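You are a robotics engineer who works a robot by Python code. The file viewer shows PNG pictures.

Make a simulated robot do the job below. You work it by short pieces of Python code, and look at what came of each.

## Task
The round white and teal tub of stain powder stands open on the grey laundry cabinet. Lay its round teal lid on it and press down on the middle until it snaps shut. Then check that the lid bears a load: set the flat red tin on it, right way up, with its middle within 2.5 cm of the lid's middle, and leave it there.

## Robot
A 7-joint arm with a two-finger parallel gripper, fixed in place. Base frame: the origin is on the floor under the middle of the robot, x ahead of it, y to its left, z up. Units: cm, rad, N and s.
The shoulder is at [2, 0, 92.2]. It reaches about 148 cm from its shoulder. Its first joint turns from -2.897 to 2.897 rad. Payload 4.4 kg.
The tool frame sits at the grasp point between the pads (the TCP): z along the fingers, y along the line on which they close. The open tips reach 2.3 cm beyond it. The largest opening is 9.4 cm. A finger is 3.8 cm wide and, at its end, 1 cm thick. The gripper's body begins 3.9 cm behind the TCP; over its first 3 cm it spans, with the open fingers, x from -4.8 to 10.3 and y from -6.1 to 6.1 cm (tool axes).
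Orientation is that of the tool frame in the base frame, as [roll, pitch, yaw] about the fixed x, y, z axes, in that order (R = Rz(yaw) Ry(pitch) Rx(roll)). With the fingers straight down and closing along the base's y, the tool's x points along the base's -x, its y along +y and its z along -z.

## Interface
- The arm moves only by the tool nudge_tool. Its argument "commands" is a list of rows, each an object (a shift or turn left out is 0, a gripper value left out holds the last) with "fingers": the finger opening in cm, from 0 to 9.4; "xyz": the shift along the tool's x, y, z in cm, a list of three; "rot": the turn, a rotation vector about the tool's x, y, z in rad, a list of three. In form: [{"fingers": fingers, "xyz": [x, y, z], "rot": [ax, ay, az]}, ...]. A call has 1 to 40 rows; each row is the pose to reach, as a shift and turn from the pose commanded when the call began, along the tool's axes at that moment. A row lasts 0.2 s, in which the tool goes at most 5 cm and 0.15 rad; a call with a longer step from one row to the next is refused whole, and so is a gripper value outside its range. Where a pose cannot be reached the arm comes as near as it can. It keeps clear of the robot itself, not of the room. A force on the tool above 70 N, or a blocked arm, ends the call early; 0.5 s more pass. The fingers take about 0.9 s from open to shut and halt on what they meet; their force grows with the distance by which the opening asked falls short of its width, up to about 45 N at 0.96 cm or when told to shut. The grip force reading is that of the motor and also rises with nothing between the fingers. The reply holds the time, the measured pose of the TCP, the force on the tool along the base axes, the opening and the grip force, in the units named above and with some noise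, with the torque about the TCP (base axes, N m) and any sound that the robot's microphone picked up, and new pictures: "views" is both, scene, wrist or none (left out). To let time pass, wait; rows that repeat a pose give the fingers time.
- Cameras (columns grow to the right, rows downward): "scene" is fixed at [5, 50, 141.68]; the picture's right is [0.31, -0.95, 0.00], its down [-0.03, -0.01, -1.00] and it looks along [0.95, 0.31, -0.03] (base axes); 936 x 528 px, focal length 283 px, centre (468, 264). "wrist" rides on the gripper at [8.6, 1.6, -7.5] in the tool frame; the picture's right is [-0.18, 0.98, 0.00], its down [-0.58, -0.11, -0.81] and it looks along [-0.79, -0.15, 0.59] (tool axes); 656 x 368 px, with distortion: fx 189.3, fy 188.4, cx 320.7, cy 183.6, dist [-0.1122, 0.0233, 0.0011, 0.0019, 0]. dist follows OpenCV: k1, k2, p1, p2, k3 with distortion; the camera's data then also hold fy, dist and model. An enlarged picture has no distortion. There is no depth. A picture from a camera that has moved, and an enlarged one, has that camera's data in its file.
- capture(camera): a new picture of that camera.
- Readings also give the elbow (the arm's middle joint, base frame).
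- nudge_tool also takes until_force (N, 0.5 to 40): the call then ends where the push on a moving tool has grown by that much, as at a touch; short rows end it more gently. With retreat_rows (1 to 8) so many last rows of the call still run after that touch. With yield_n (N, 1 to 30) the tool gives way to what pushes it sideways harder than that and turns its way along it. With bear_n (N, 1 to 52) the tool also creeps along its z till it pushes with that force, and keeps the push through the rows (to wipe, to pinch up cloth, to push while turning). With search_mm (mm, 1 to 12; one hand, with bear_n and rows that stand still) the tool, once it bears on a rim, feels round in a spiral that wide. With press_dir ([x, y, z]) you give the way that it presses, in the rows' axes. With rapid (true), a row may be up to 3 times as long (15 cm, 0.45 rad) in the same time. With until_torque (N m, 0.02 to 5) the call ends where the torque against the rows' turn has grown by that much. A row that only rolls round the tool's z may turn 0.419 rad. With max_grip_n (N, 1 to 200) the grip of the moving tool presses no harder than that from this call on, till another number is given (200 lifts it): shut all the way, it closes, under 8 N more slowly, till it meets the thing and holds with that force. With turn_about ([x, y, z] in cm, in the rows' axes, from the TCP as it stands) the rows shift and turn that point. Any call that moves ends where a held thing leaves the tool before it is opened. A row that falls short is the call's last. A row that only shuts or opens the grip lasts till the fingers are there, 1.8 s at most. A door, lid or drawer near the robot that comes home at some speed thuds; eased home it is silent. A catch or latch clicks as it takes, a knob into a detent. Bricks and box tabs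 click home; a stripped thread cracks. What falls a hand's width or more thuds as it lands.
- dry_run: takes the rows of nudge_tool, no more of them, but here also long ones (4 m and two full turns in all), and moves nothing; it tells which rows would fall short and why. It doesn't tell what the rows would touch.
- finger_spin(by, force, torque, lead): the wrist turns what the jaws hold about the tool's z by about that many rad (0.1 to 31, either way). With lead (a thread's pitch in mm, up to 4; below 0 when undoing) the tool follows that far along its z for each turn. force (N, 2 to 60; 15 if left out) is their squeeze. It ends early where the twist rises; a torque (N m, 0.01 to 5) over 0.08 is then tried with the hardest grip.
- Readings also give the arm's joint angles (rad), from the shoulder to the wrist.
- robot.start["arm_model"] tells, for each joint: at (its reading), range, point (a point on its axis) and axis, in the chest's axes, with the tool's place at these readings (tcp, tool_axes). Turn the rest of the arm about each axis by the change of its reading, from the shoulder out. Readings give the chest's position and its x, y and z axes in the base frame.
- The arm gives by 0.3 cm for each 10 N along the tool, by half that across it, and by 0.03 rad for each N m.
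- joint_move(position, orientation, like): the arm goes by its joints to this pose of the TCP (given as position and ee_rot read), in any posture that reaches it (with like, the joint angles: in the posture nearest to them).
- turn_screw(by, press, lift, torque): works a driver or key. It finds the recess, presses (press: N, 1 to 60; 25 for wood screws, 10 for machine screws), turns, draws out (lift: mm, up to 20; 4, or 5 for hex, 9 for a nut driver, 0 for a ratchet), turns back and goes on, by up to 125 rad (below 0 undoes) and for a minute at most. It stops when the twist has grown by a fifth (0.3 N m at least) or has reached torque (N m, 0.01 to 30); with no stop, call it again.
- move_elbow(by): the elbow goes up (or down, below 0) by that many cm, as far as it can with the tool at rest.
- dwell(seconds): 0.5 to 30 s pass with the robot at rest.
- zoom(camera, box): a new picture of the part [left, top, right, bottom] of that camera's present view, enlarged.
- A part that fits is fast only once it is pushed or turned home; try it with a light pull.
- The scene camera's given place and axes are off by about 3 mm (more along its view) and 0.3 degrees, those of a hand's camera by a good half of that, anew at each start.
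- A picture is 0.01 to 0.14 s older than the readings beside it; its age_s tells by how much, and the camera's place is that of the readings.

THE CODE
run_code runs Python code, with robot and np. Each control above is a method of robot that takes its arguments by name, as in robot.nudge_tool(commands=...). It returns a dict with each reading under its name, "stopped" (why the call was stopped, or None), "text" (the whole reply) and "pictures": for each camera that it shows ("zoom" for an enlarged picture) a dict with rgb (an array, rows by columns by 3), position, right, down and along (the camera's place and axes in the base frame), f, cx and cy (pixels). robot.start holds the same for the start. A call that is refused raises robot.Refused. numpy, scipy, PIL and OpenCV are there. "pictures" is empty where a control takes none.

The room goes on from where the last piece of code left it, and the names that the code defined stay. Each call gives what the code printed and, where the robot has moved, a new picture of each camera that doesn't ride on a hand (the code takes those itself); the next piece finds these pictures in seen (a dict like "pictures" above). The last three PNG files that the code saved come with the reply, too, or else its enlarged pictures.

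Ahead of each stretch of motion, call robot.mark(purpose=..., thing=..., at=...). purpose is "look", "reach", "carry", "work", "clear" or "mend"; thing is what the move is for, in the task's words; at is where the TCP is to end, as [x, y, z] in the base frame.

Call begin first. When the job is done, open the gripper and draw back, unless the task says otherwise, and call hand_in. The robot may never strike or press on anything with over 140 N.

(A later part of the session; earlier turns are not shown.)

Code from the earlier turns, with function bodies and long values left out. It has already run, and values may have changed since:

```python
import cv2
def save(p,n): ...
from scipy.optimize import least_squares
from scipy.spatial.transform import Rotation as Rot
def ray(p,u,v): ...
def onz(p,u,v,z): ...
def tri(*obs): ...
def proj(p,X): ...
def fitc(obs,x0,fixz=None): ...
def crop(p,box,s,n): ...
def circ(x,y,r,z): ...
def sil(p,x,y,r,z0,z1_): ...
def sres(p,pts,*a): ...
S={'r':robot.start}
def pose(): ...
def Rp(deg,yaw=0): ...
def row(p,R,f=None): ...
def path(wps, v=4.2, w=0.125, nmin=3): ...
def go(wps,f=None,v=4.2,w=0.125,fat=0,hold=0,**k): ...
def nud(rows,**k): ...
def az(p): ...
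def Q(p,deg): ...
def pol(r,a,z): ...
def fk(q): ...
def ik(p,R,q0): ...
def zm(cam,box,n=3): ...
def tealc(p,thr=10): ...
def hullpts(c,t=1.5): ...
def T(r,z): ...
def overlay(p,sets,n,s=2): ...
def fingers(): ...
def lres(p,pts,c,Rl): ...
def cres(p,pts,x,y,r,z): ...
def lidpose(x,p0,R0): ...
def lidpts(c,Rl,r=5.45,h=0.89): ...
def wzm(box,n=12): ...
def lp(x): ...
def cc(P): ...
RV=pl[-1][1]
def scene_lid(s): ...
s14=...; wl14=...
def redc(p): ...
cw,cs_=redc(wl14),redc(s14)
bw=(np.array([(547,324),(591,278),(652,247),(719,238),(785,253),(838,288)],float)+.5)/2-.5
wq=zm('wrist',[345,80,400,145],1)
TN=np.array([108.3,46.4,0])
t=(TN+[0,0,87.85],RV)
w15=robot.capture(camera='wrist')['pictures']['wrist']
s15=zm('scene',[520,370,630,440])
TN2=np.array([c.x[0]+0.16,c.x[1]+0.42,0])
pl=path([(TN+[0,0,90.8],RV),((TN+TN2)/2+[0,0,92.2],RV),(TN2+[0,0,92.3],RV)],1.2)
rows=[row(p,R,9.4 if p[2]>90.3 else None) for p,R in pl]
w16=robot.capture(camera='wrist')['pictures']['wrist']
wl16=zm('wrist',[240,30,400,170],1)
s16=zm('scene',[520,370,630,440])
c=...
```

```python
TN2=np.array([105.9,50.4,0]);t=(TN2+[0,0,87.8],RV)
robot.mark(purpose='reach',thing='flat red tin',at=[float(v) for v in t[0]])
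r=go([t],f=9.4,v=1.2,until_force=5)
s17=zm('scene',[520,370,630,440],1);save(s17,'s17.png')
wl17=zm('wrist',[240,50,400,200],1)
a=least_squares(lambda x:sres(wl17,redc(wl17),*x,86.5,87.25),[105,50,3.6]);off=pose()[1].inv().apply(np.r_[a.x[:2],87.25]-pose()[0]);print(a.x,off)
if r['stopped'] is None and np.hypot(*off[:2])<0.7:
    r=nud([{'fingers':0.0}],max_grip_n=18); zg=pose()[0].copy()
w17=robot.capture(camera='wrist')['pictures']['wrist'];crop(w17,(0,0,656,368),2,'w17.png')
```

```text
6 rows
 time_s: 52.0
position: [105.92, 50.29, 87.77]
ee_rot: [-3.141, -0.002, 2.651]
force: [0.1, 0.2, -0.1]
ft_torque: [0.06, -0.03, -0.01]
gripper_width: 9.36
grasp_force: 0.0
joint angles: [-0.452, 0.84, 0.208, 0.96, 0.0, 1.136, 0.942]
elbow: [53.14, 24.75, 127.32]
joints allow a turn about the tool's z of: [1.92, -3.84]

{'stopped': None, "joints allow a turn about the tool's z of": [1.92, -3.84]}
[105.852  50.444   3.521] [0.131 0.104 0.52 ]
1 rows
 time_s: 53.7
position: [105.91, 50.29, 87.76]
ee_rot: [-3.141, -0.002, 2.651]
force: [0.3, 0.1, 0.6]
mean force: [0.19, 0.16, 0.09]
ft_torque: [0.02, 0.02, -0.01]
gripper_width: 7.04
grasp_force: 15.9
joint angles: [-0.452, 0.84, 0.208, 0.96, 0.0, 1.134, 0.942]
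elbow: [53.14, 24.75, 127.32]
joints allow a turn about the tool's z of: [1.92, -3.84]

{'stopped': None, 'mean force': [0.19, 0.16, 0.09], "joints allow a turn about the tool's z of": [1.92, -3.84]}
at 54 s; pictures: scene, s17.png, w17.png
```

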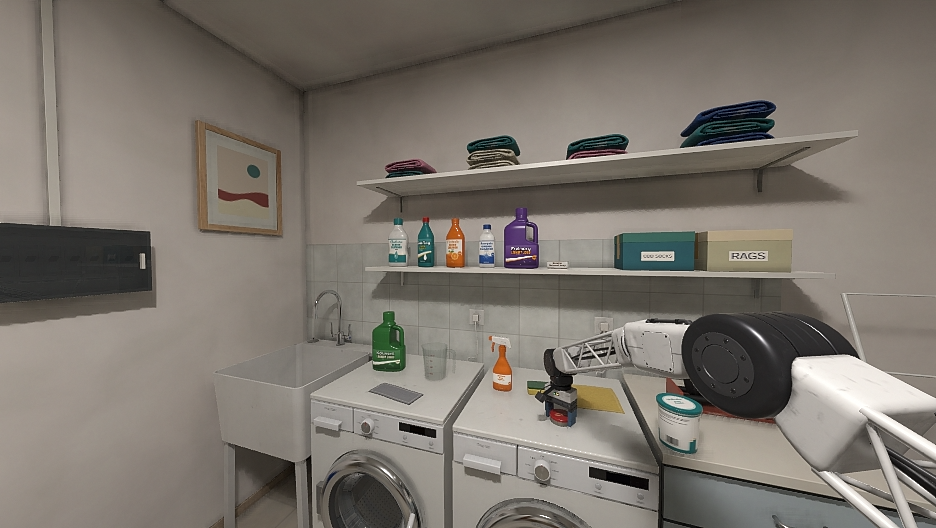

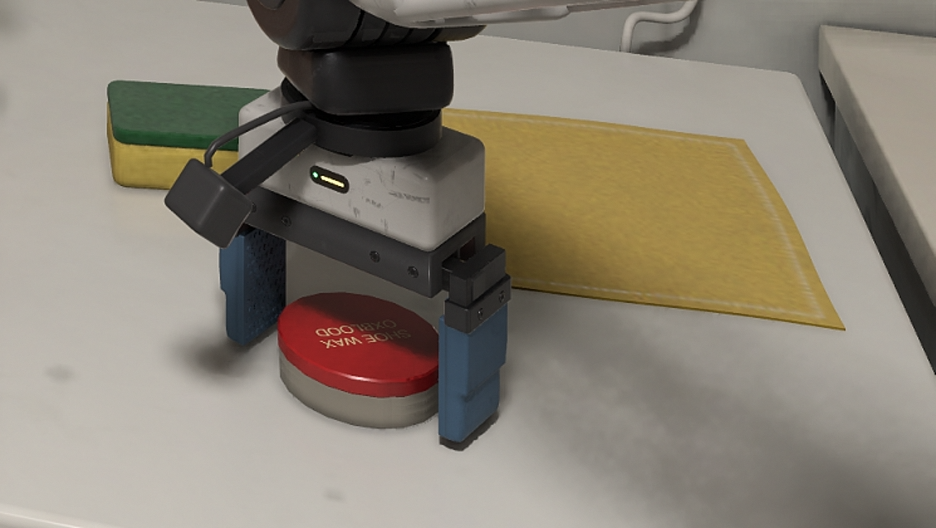

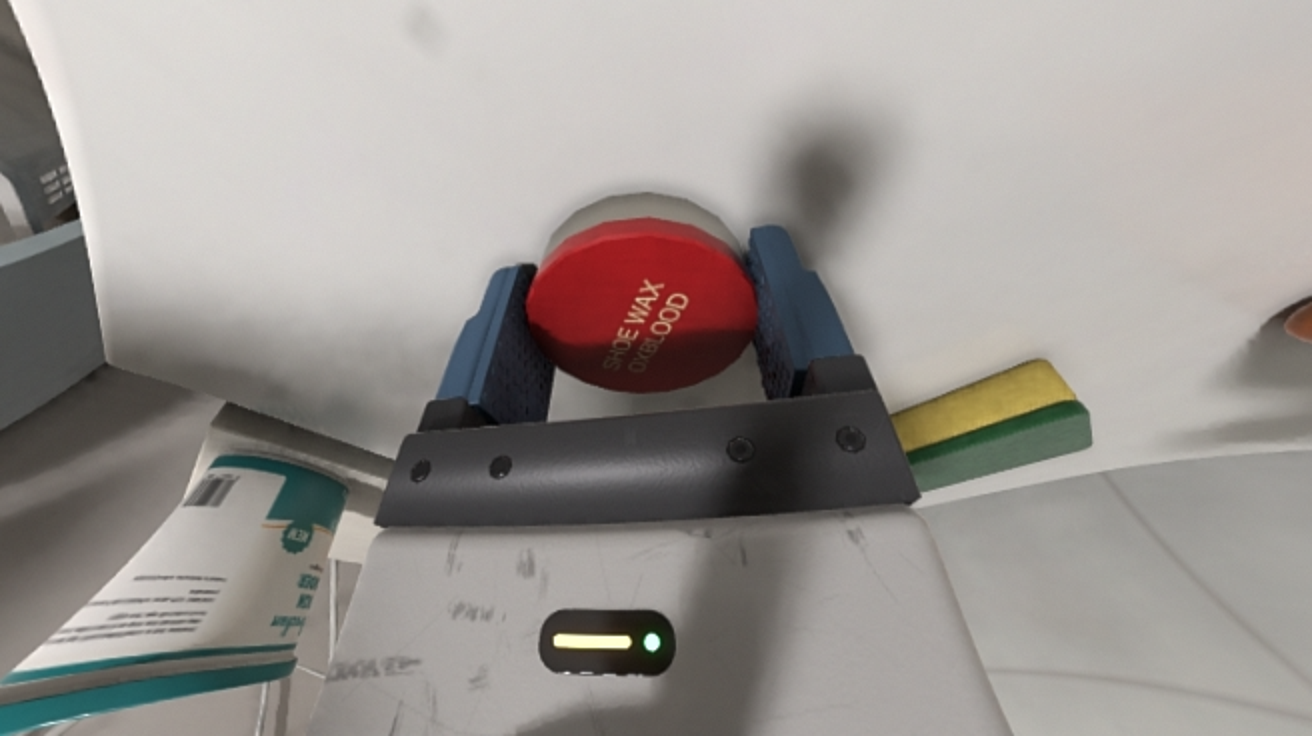

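```python
p0,R0=pose();C=np.array([102.3,17.5,0])
robot.mark(purpose='carry',thing='flat red tin',at=[float(v) for v in C+[0,0,101.6]])
r=go([(p0+[0,-0.7,5],RV),([104.5,38,103.5],RV),([103,24,105.5],RV),(C+[0,0,103.2],RV)],v=3.3)
w18=robot.capture(camera='wrist')['pictures']['wrist'];crop(w18,(0,0,656,368),2,'w18.png')
s18=zm('scene',[640,370,750,460]);save(s18,'s18.png')
```

```text
15 rows
 time_s: 57.1
position: [102.25, 17.59, 103.19]
ee_rot: [-3.141, -0.002, 2.651]
force: [0.3, -0.7, -0.4]
ft_torque: [0.03, -0.05, -0.02]
gripper_width: 7.01
grasp_force: 15.5
joint angles: [-0.173, 0.503, 0.264, 1.241, 0.0, 1.136, 0.663]
elbow: [44.55, 7.49, 142.71]
joints allow a turn about the tool's z of: [2.269, -3.665]

{'stopped': None, "joints allow a turn about the tool's z of": [2.269, -3.665]}
at 57 s; pictures: scene, w18.png, s18.png
```

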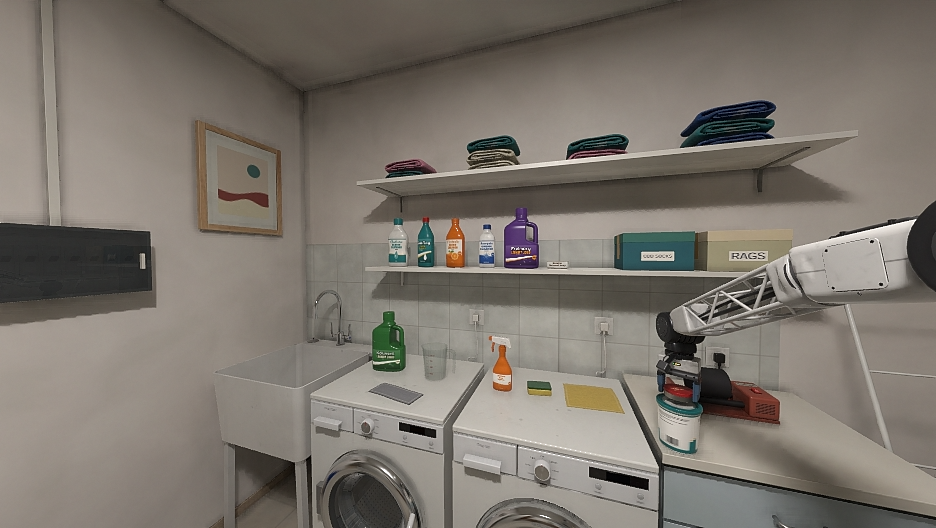

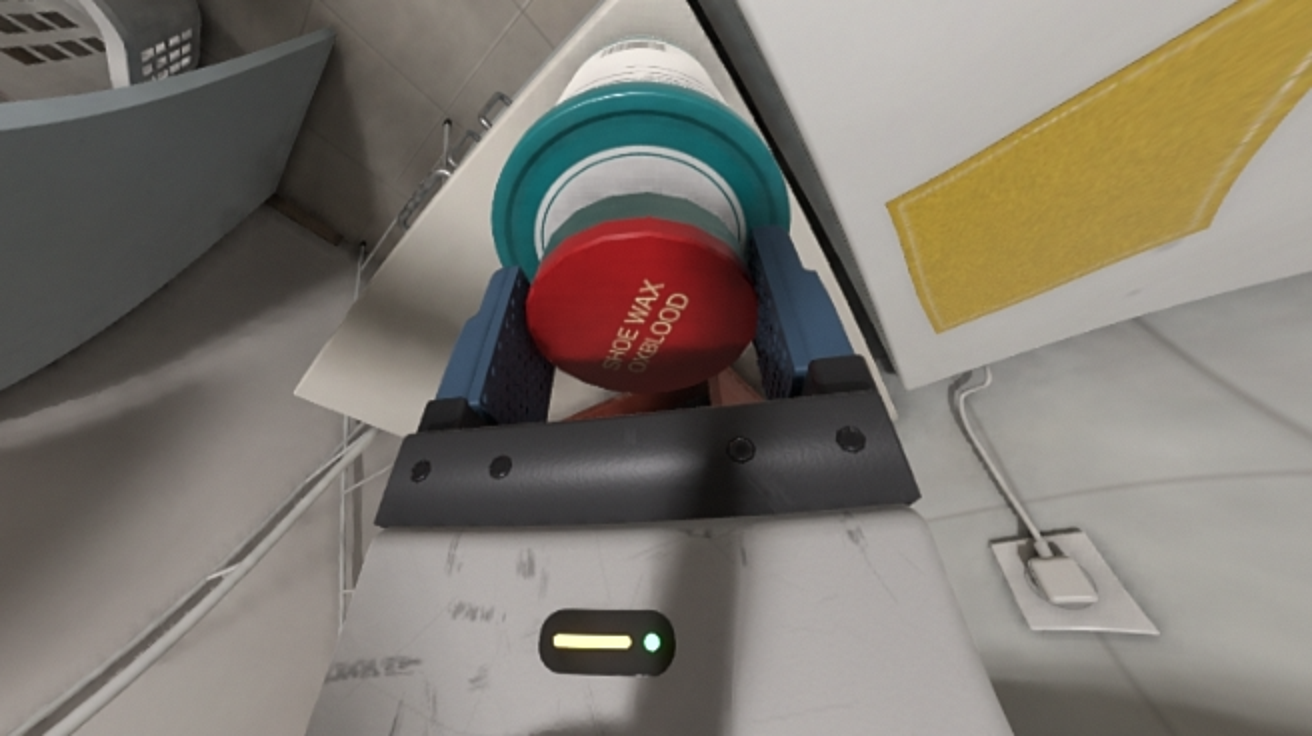

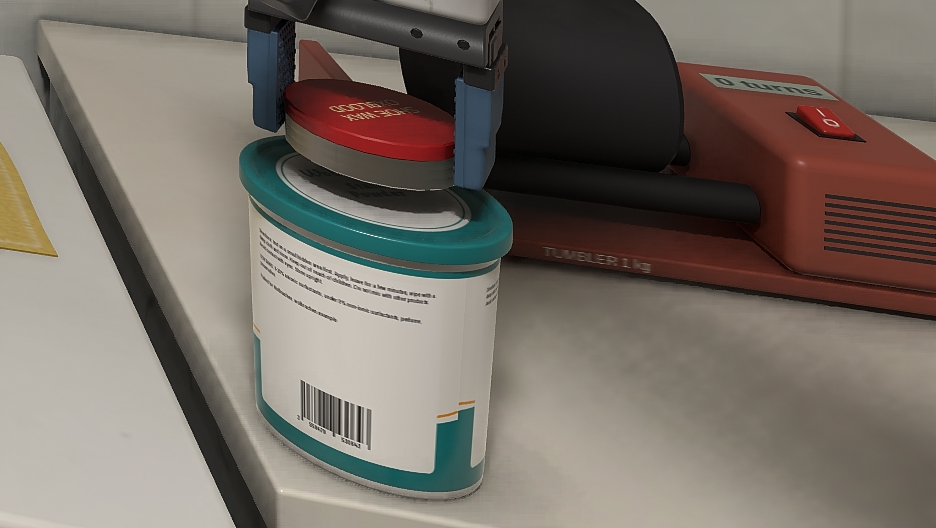

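```python
p0,R0=pose()
rows=[row(p0+[0.05,-0.05,-d],R0) for d in (0.3,0.7,1.0,1.2,1.35,1.5,1.62,1.74,1.86,1.98,2.1)]
r=nud(rows,until_force=3)
s19=zm('scene',[640,370,750,460]);crop(s19,(200,20,540,330),3,'c2.png')
```

```text
11 rows
 time_s: 59.4
position: [102.41, 17.57, 101.76]
ee_rot: [3.141, -0.002, 2.651]
force: [0.2, 0.6, 1.3]
ft_torque: [0.03, -0.01, -0.05]
gripper_width: 7.01
grasp_force: 16.0
joint angles: [-0.173, 0.51, 0.271, 1.244, 0.0, 1.119, 0.663]
elbow: [45.1, 7.47, 142.31]
joints allow a turn about the tool's z of: [2.269, -3.665]

{'stopped': "stopped in row 9: the force on the tool changed by as much as was asked; the commanded pose now lies on the row's line, as far along as the tool got", "joints allow a turn about the tool's z of": [2.269, -3.665], 'stopped in row 9': "the force on the tool changed by as much as was asked; the commanded pose now lies on the row's line, as far along as the tool got"}
at 59 s; pictures: scene, c2.png
```

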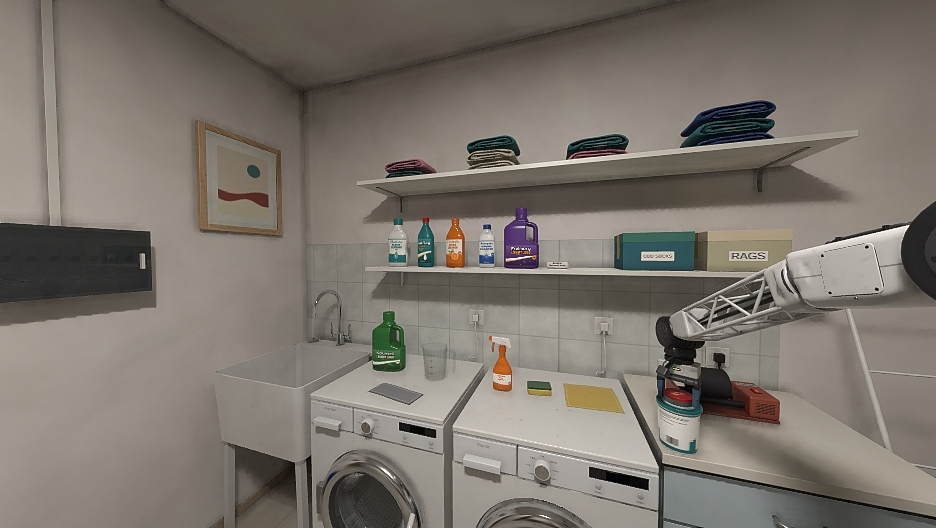

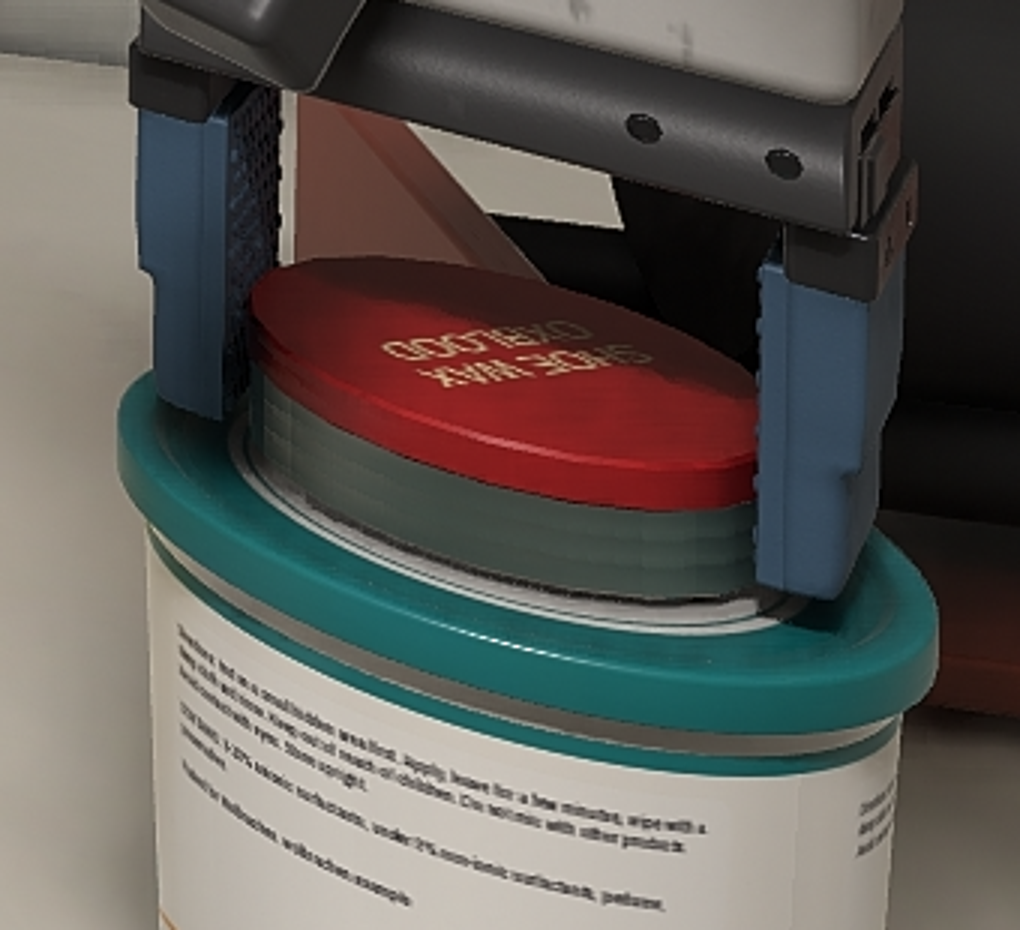

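```python
p0,R0=pose();e=p0+[-7,-1.2,15]
robot.mark(purpose='clear',thing='flat red tin',at=[float(v) for v in e])
rows=[row(p0,R0,9.4)]+[row(p,R,9.4) for p,R in path([(p0+[0,0,4.5],RV),(e,RV)],2.5)]
r=nud(rows)
s20=zm('scene',[640,370,750,460]);save(s20,'s20.png')
wl20=zm('wrist',[240,60,380,190],1);crop(wl20,(0,0,656,373),2,'wl20.png')
a=least_squares(lambda x:sres(wl20,redc(wl20),*x,100.45,101.2),[102,17.5,3.6]);print('tin',a.x,a.fun.std())
cc_=hullpts(tealc(wl20,15),1.0)
l=least_squares(lambda x:lres(wl20,cc_,np.r_[x,98.45],Rot.identity()),[102,17.5],loss='soft_l1');print('lid',l.x,l.fun.std())
```

```text
11 rows
 time_s: 62.6
position: [95.28, 16.32, 116.64]
ee_rot: [3.14, 0.0, 2.659]
force: [-0.7, -0.3, 1.2]
ft_torque: [0.02, -0.01, -0.02]
gripper_width: 9.39
grasp_force: 0.0
joint angles: [-0.175, 0.346, 0.234, 1.316, 0.0, 1.244, 0.654]
elbow: [35.58, 6.0, 149.64]
joints allow a turn about the tool's z of: [2.269, -3.665]

{'stopped': None, "joints allow a turn about the tool's z of": [2.269, -3.665]}
tin [102.578  17.434   3.595] 0.5169880564049631
lid [102.321  17.425] 4.564059075592045
at 63 s; pictures: scene, s20.png, wl20.png
```

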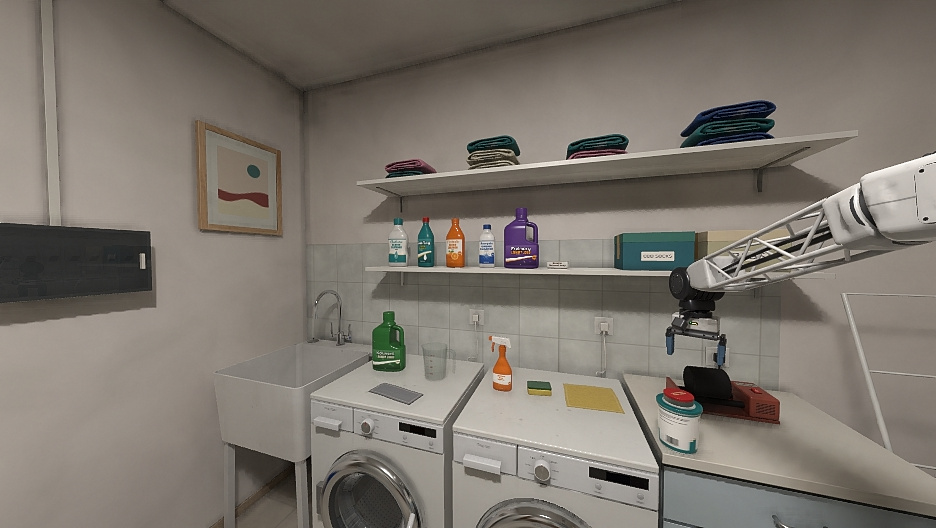

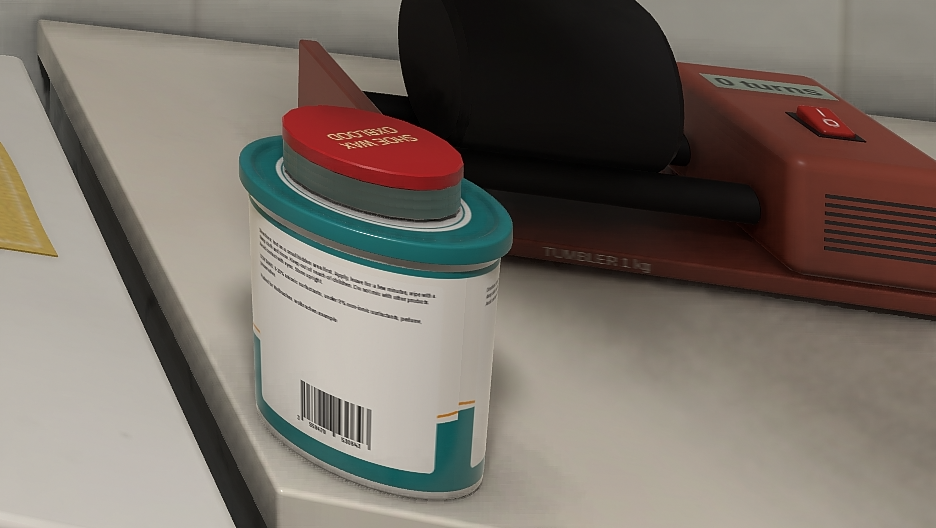

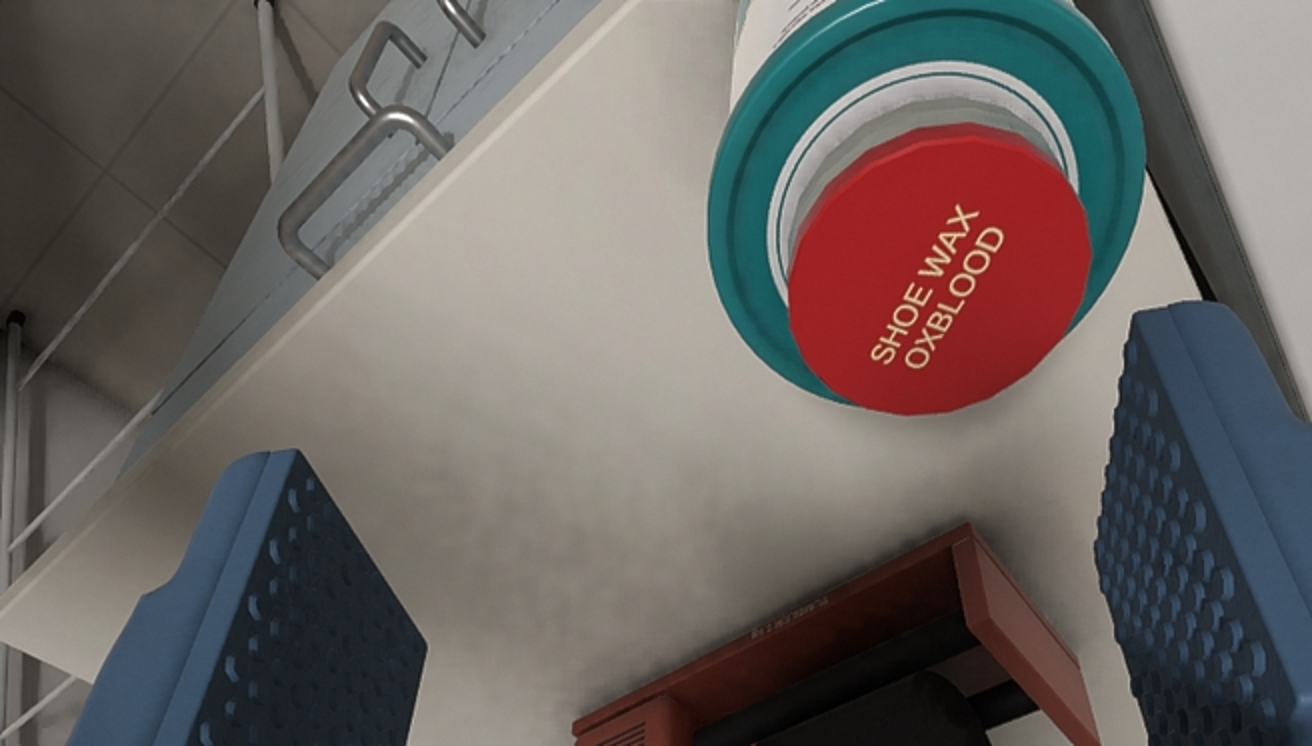

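Request:
hand_in()

```text
Handed in.
```

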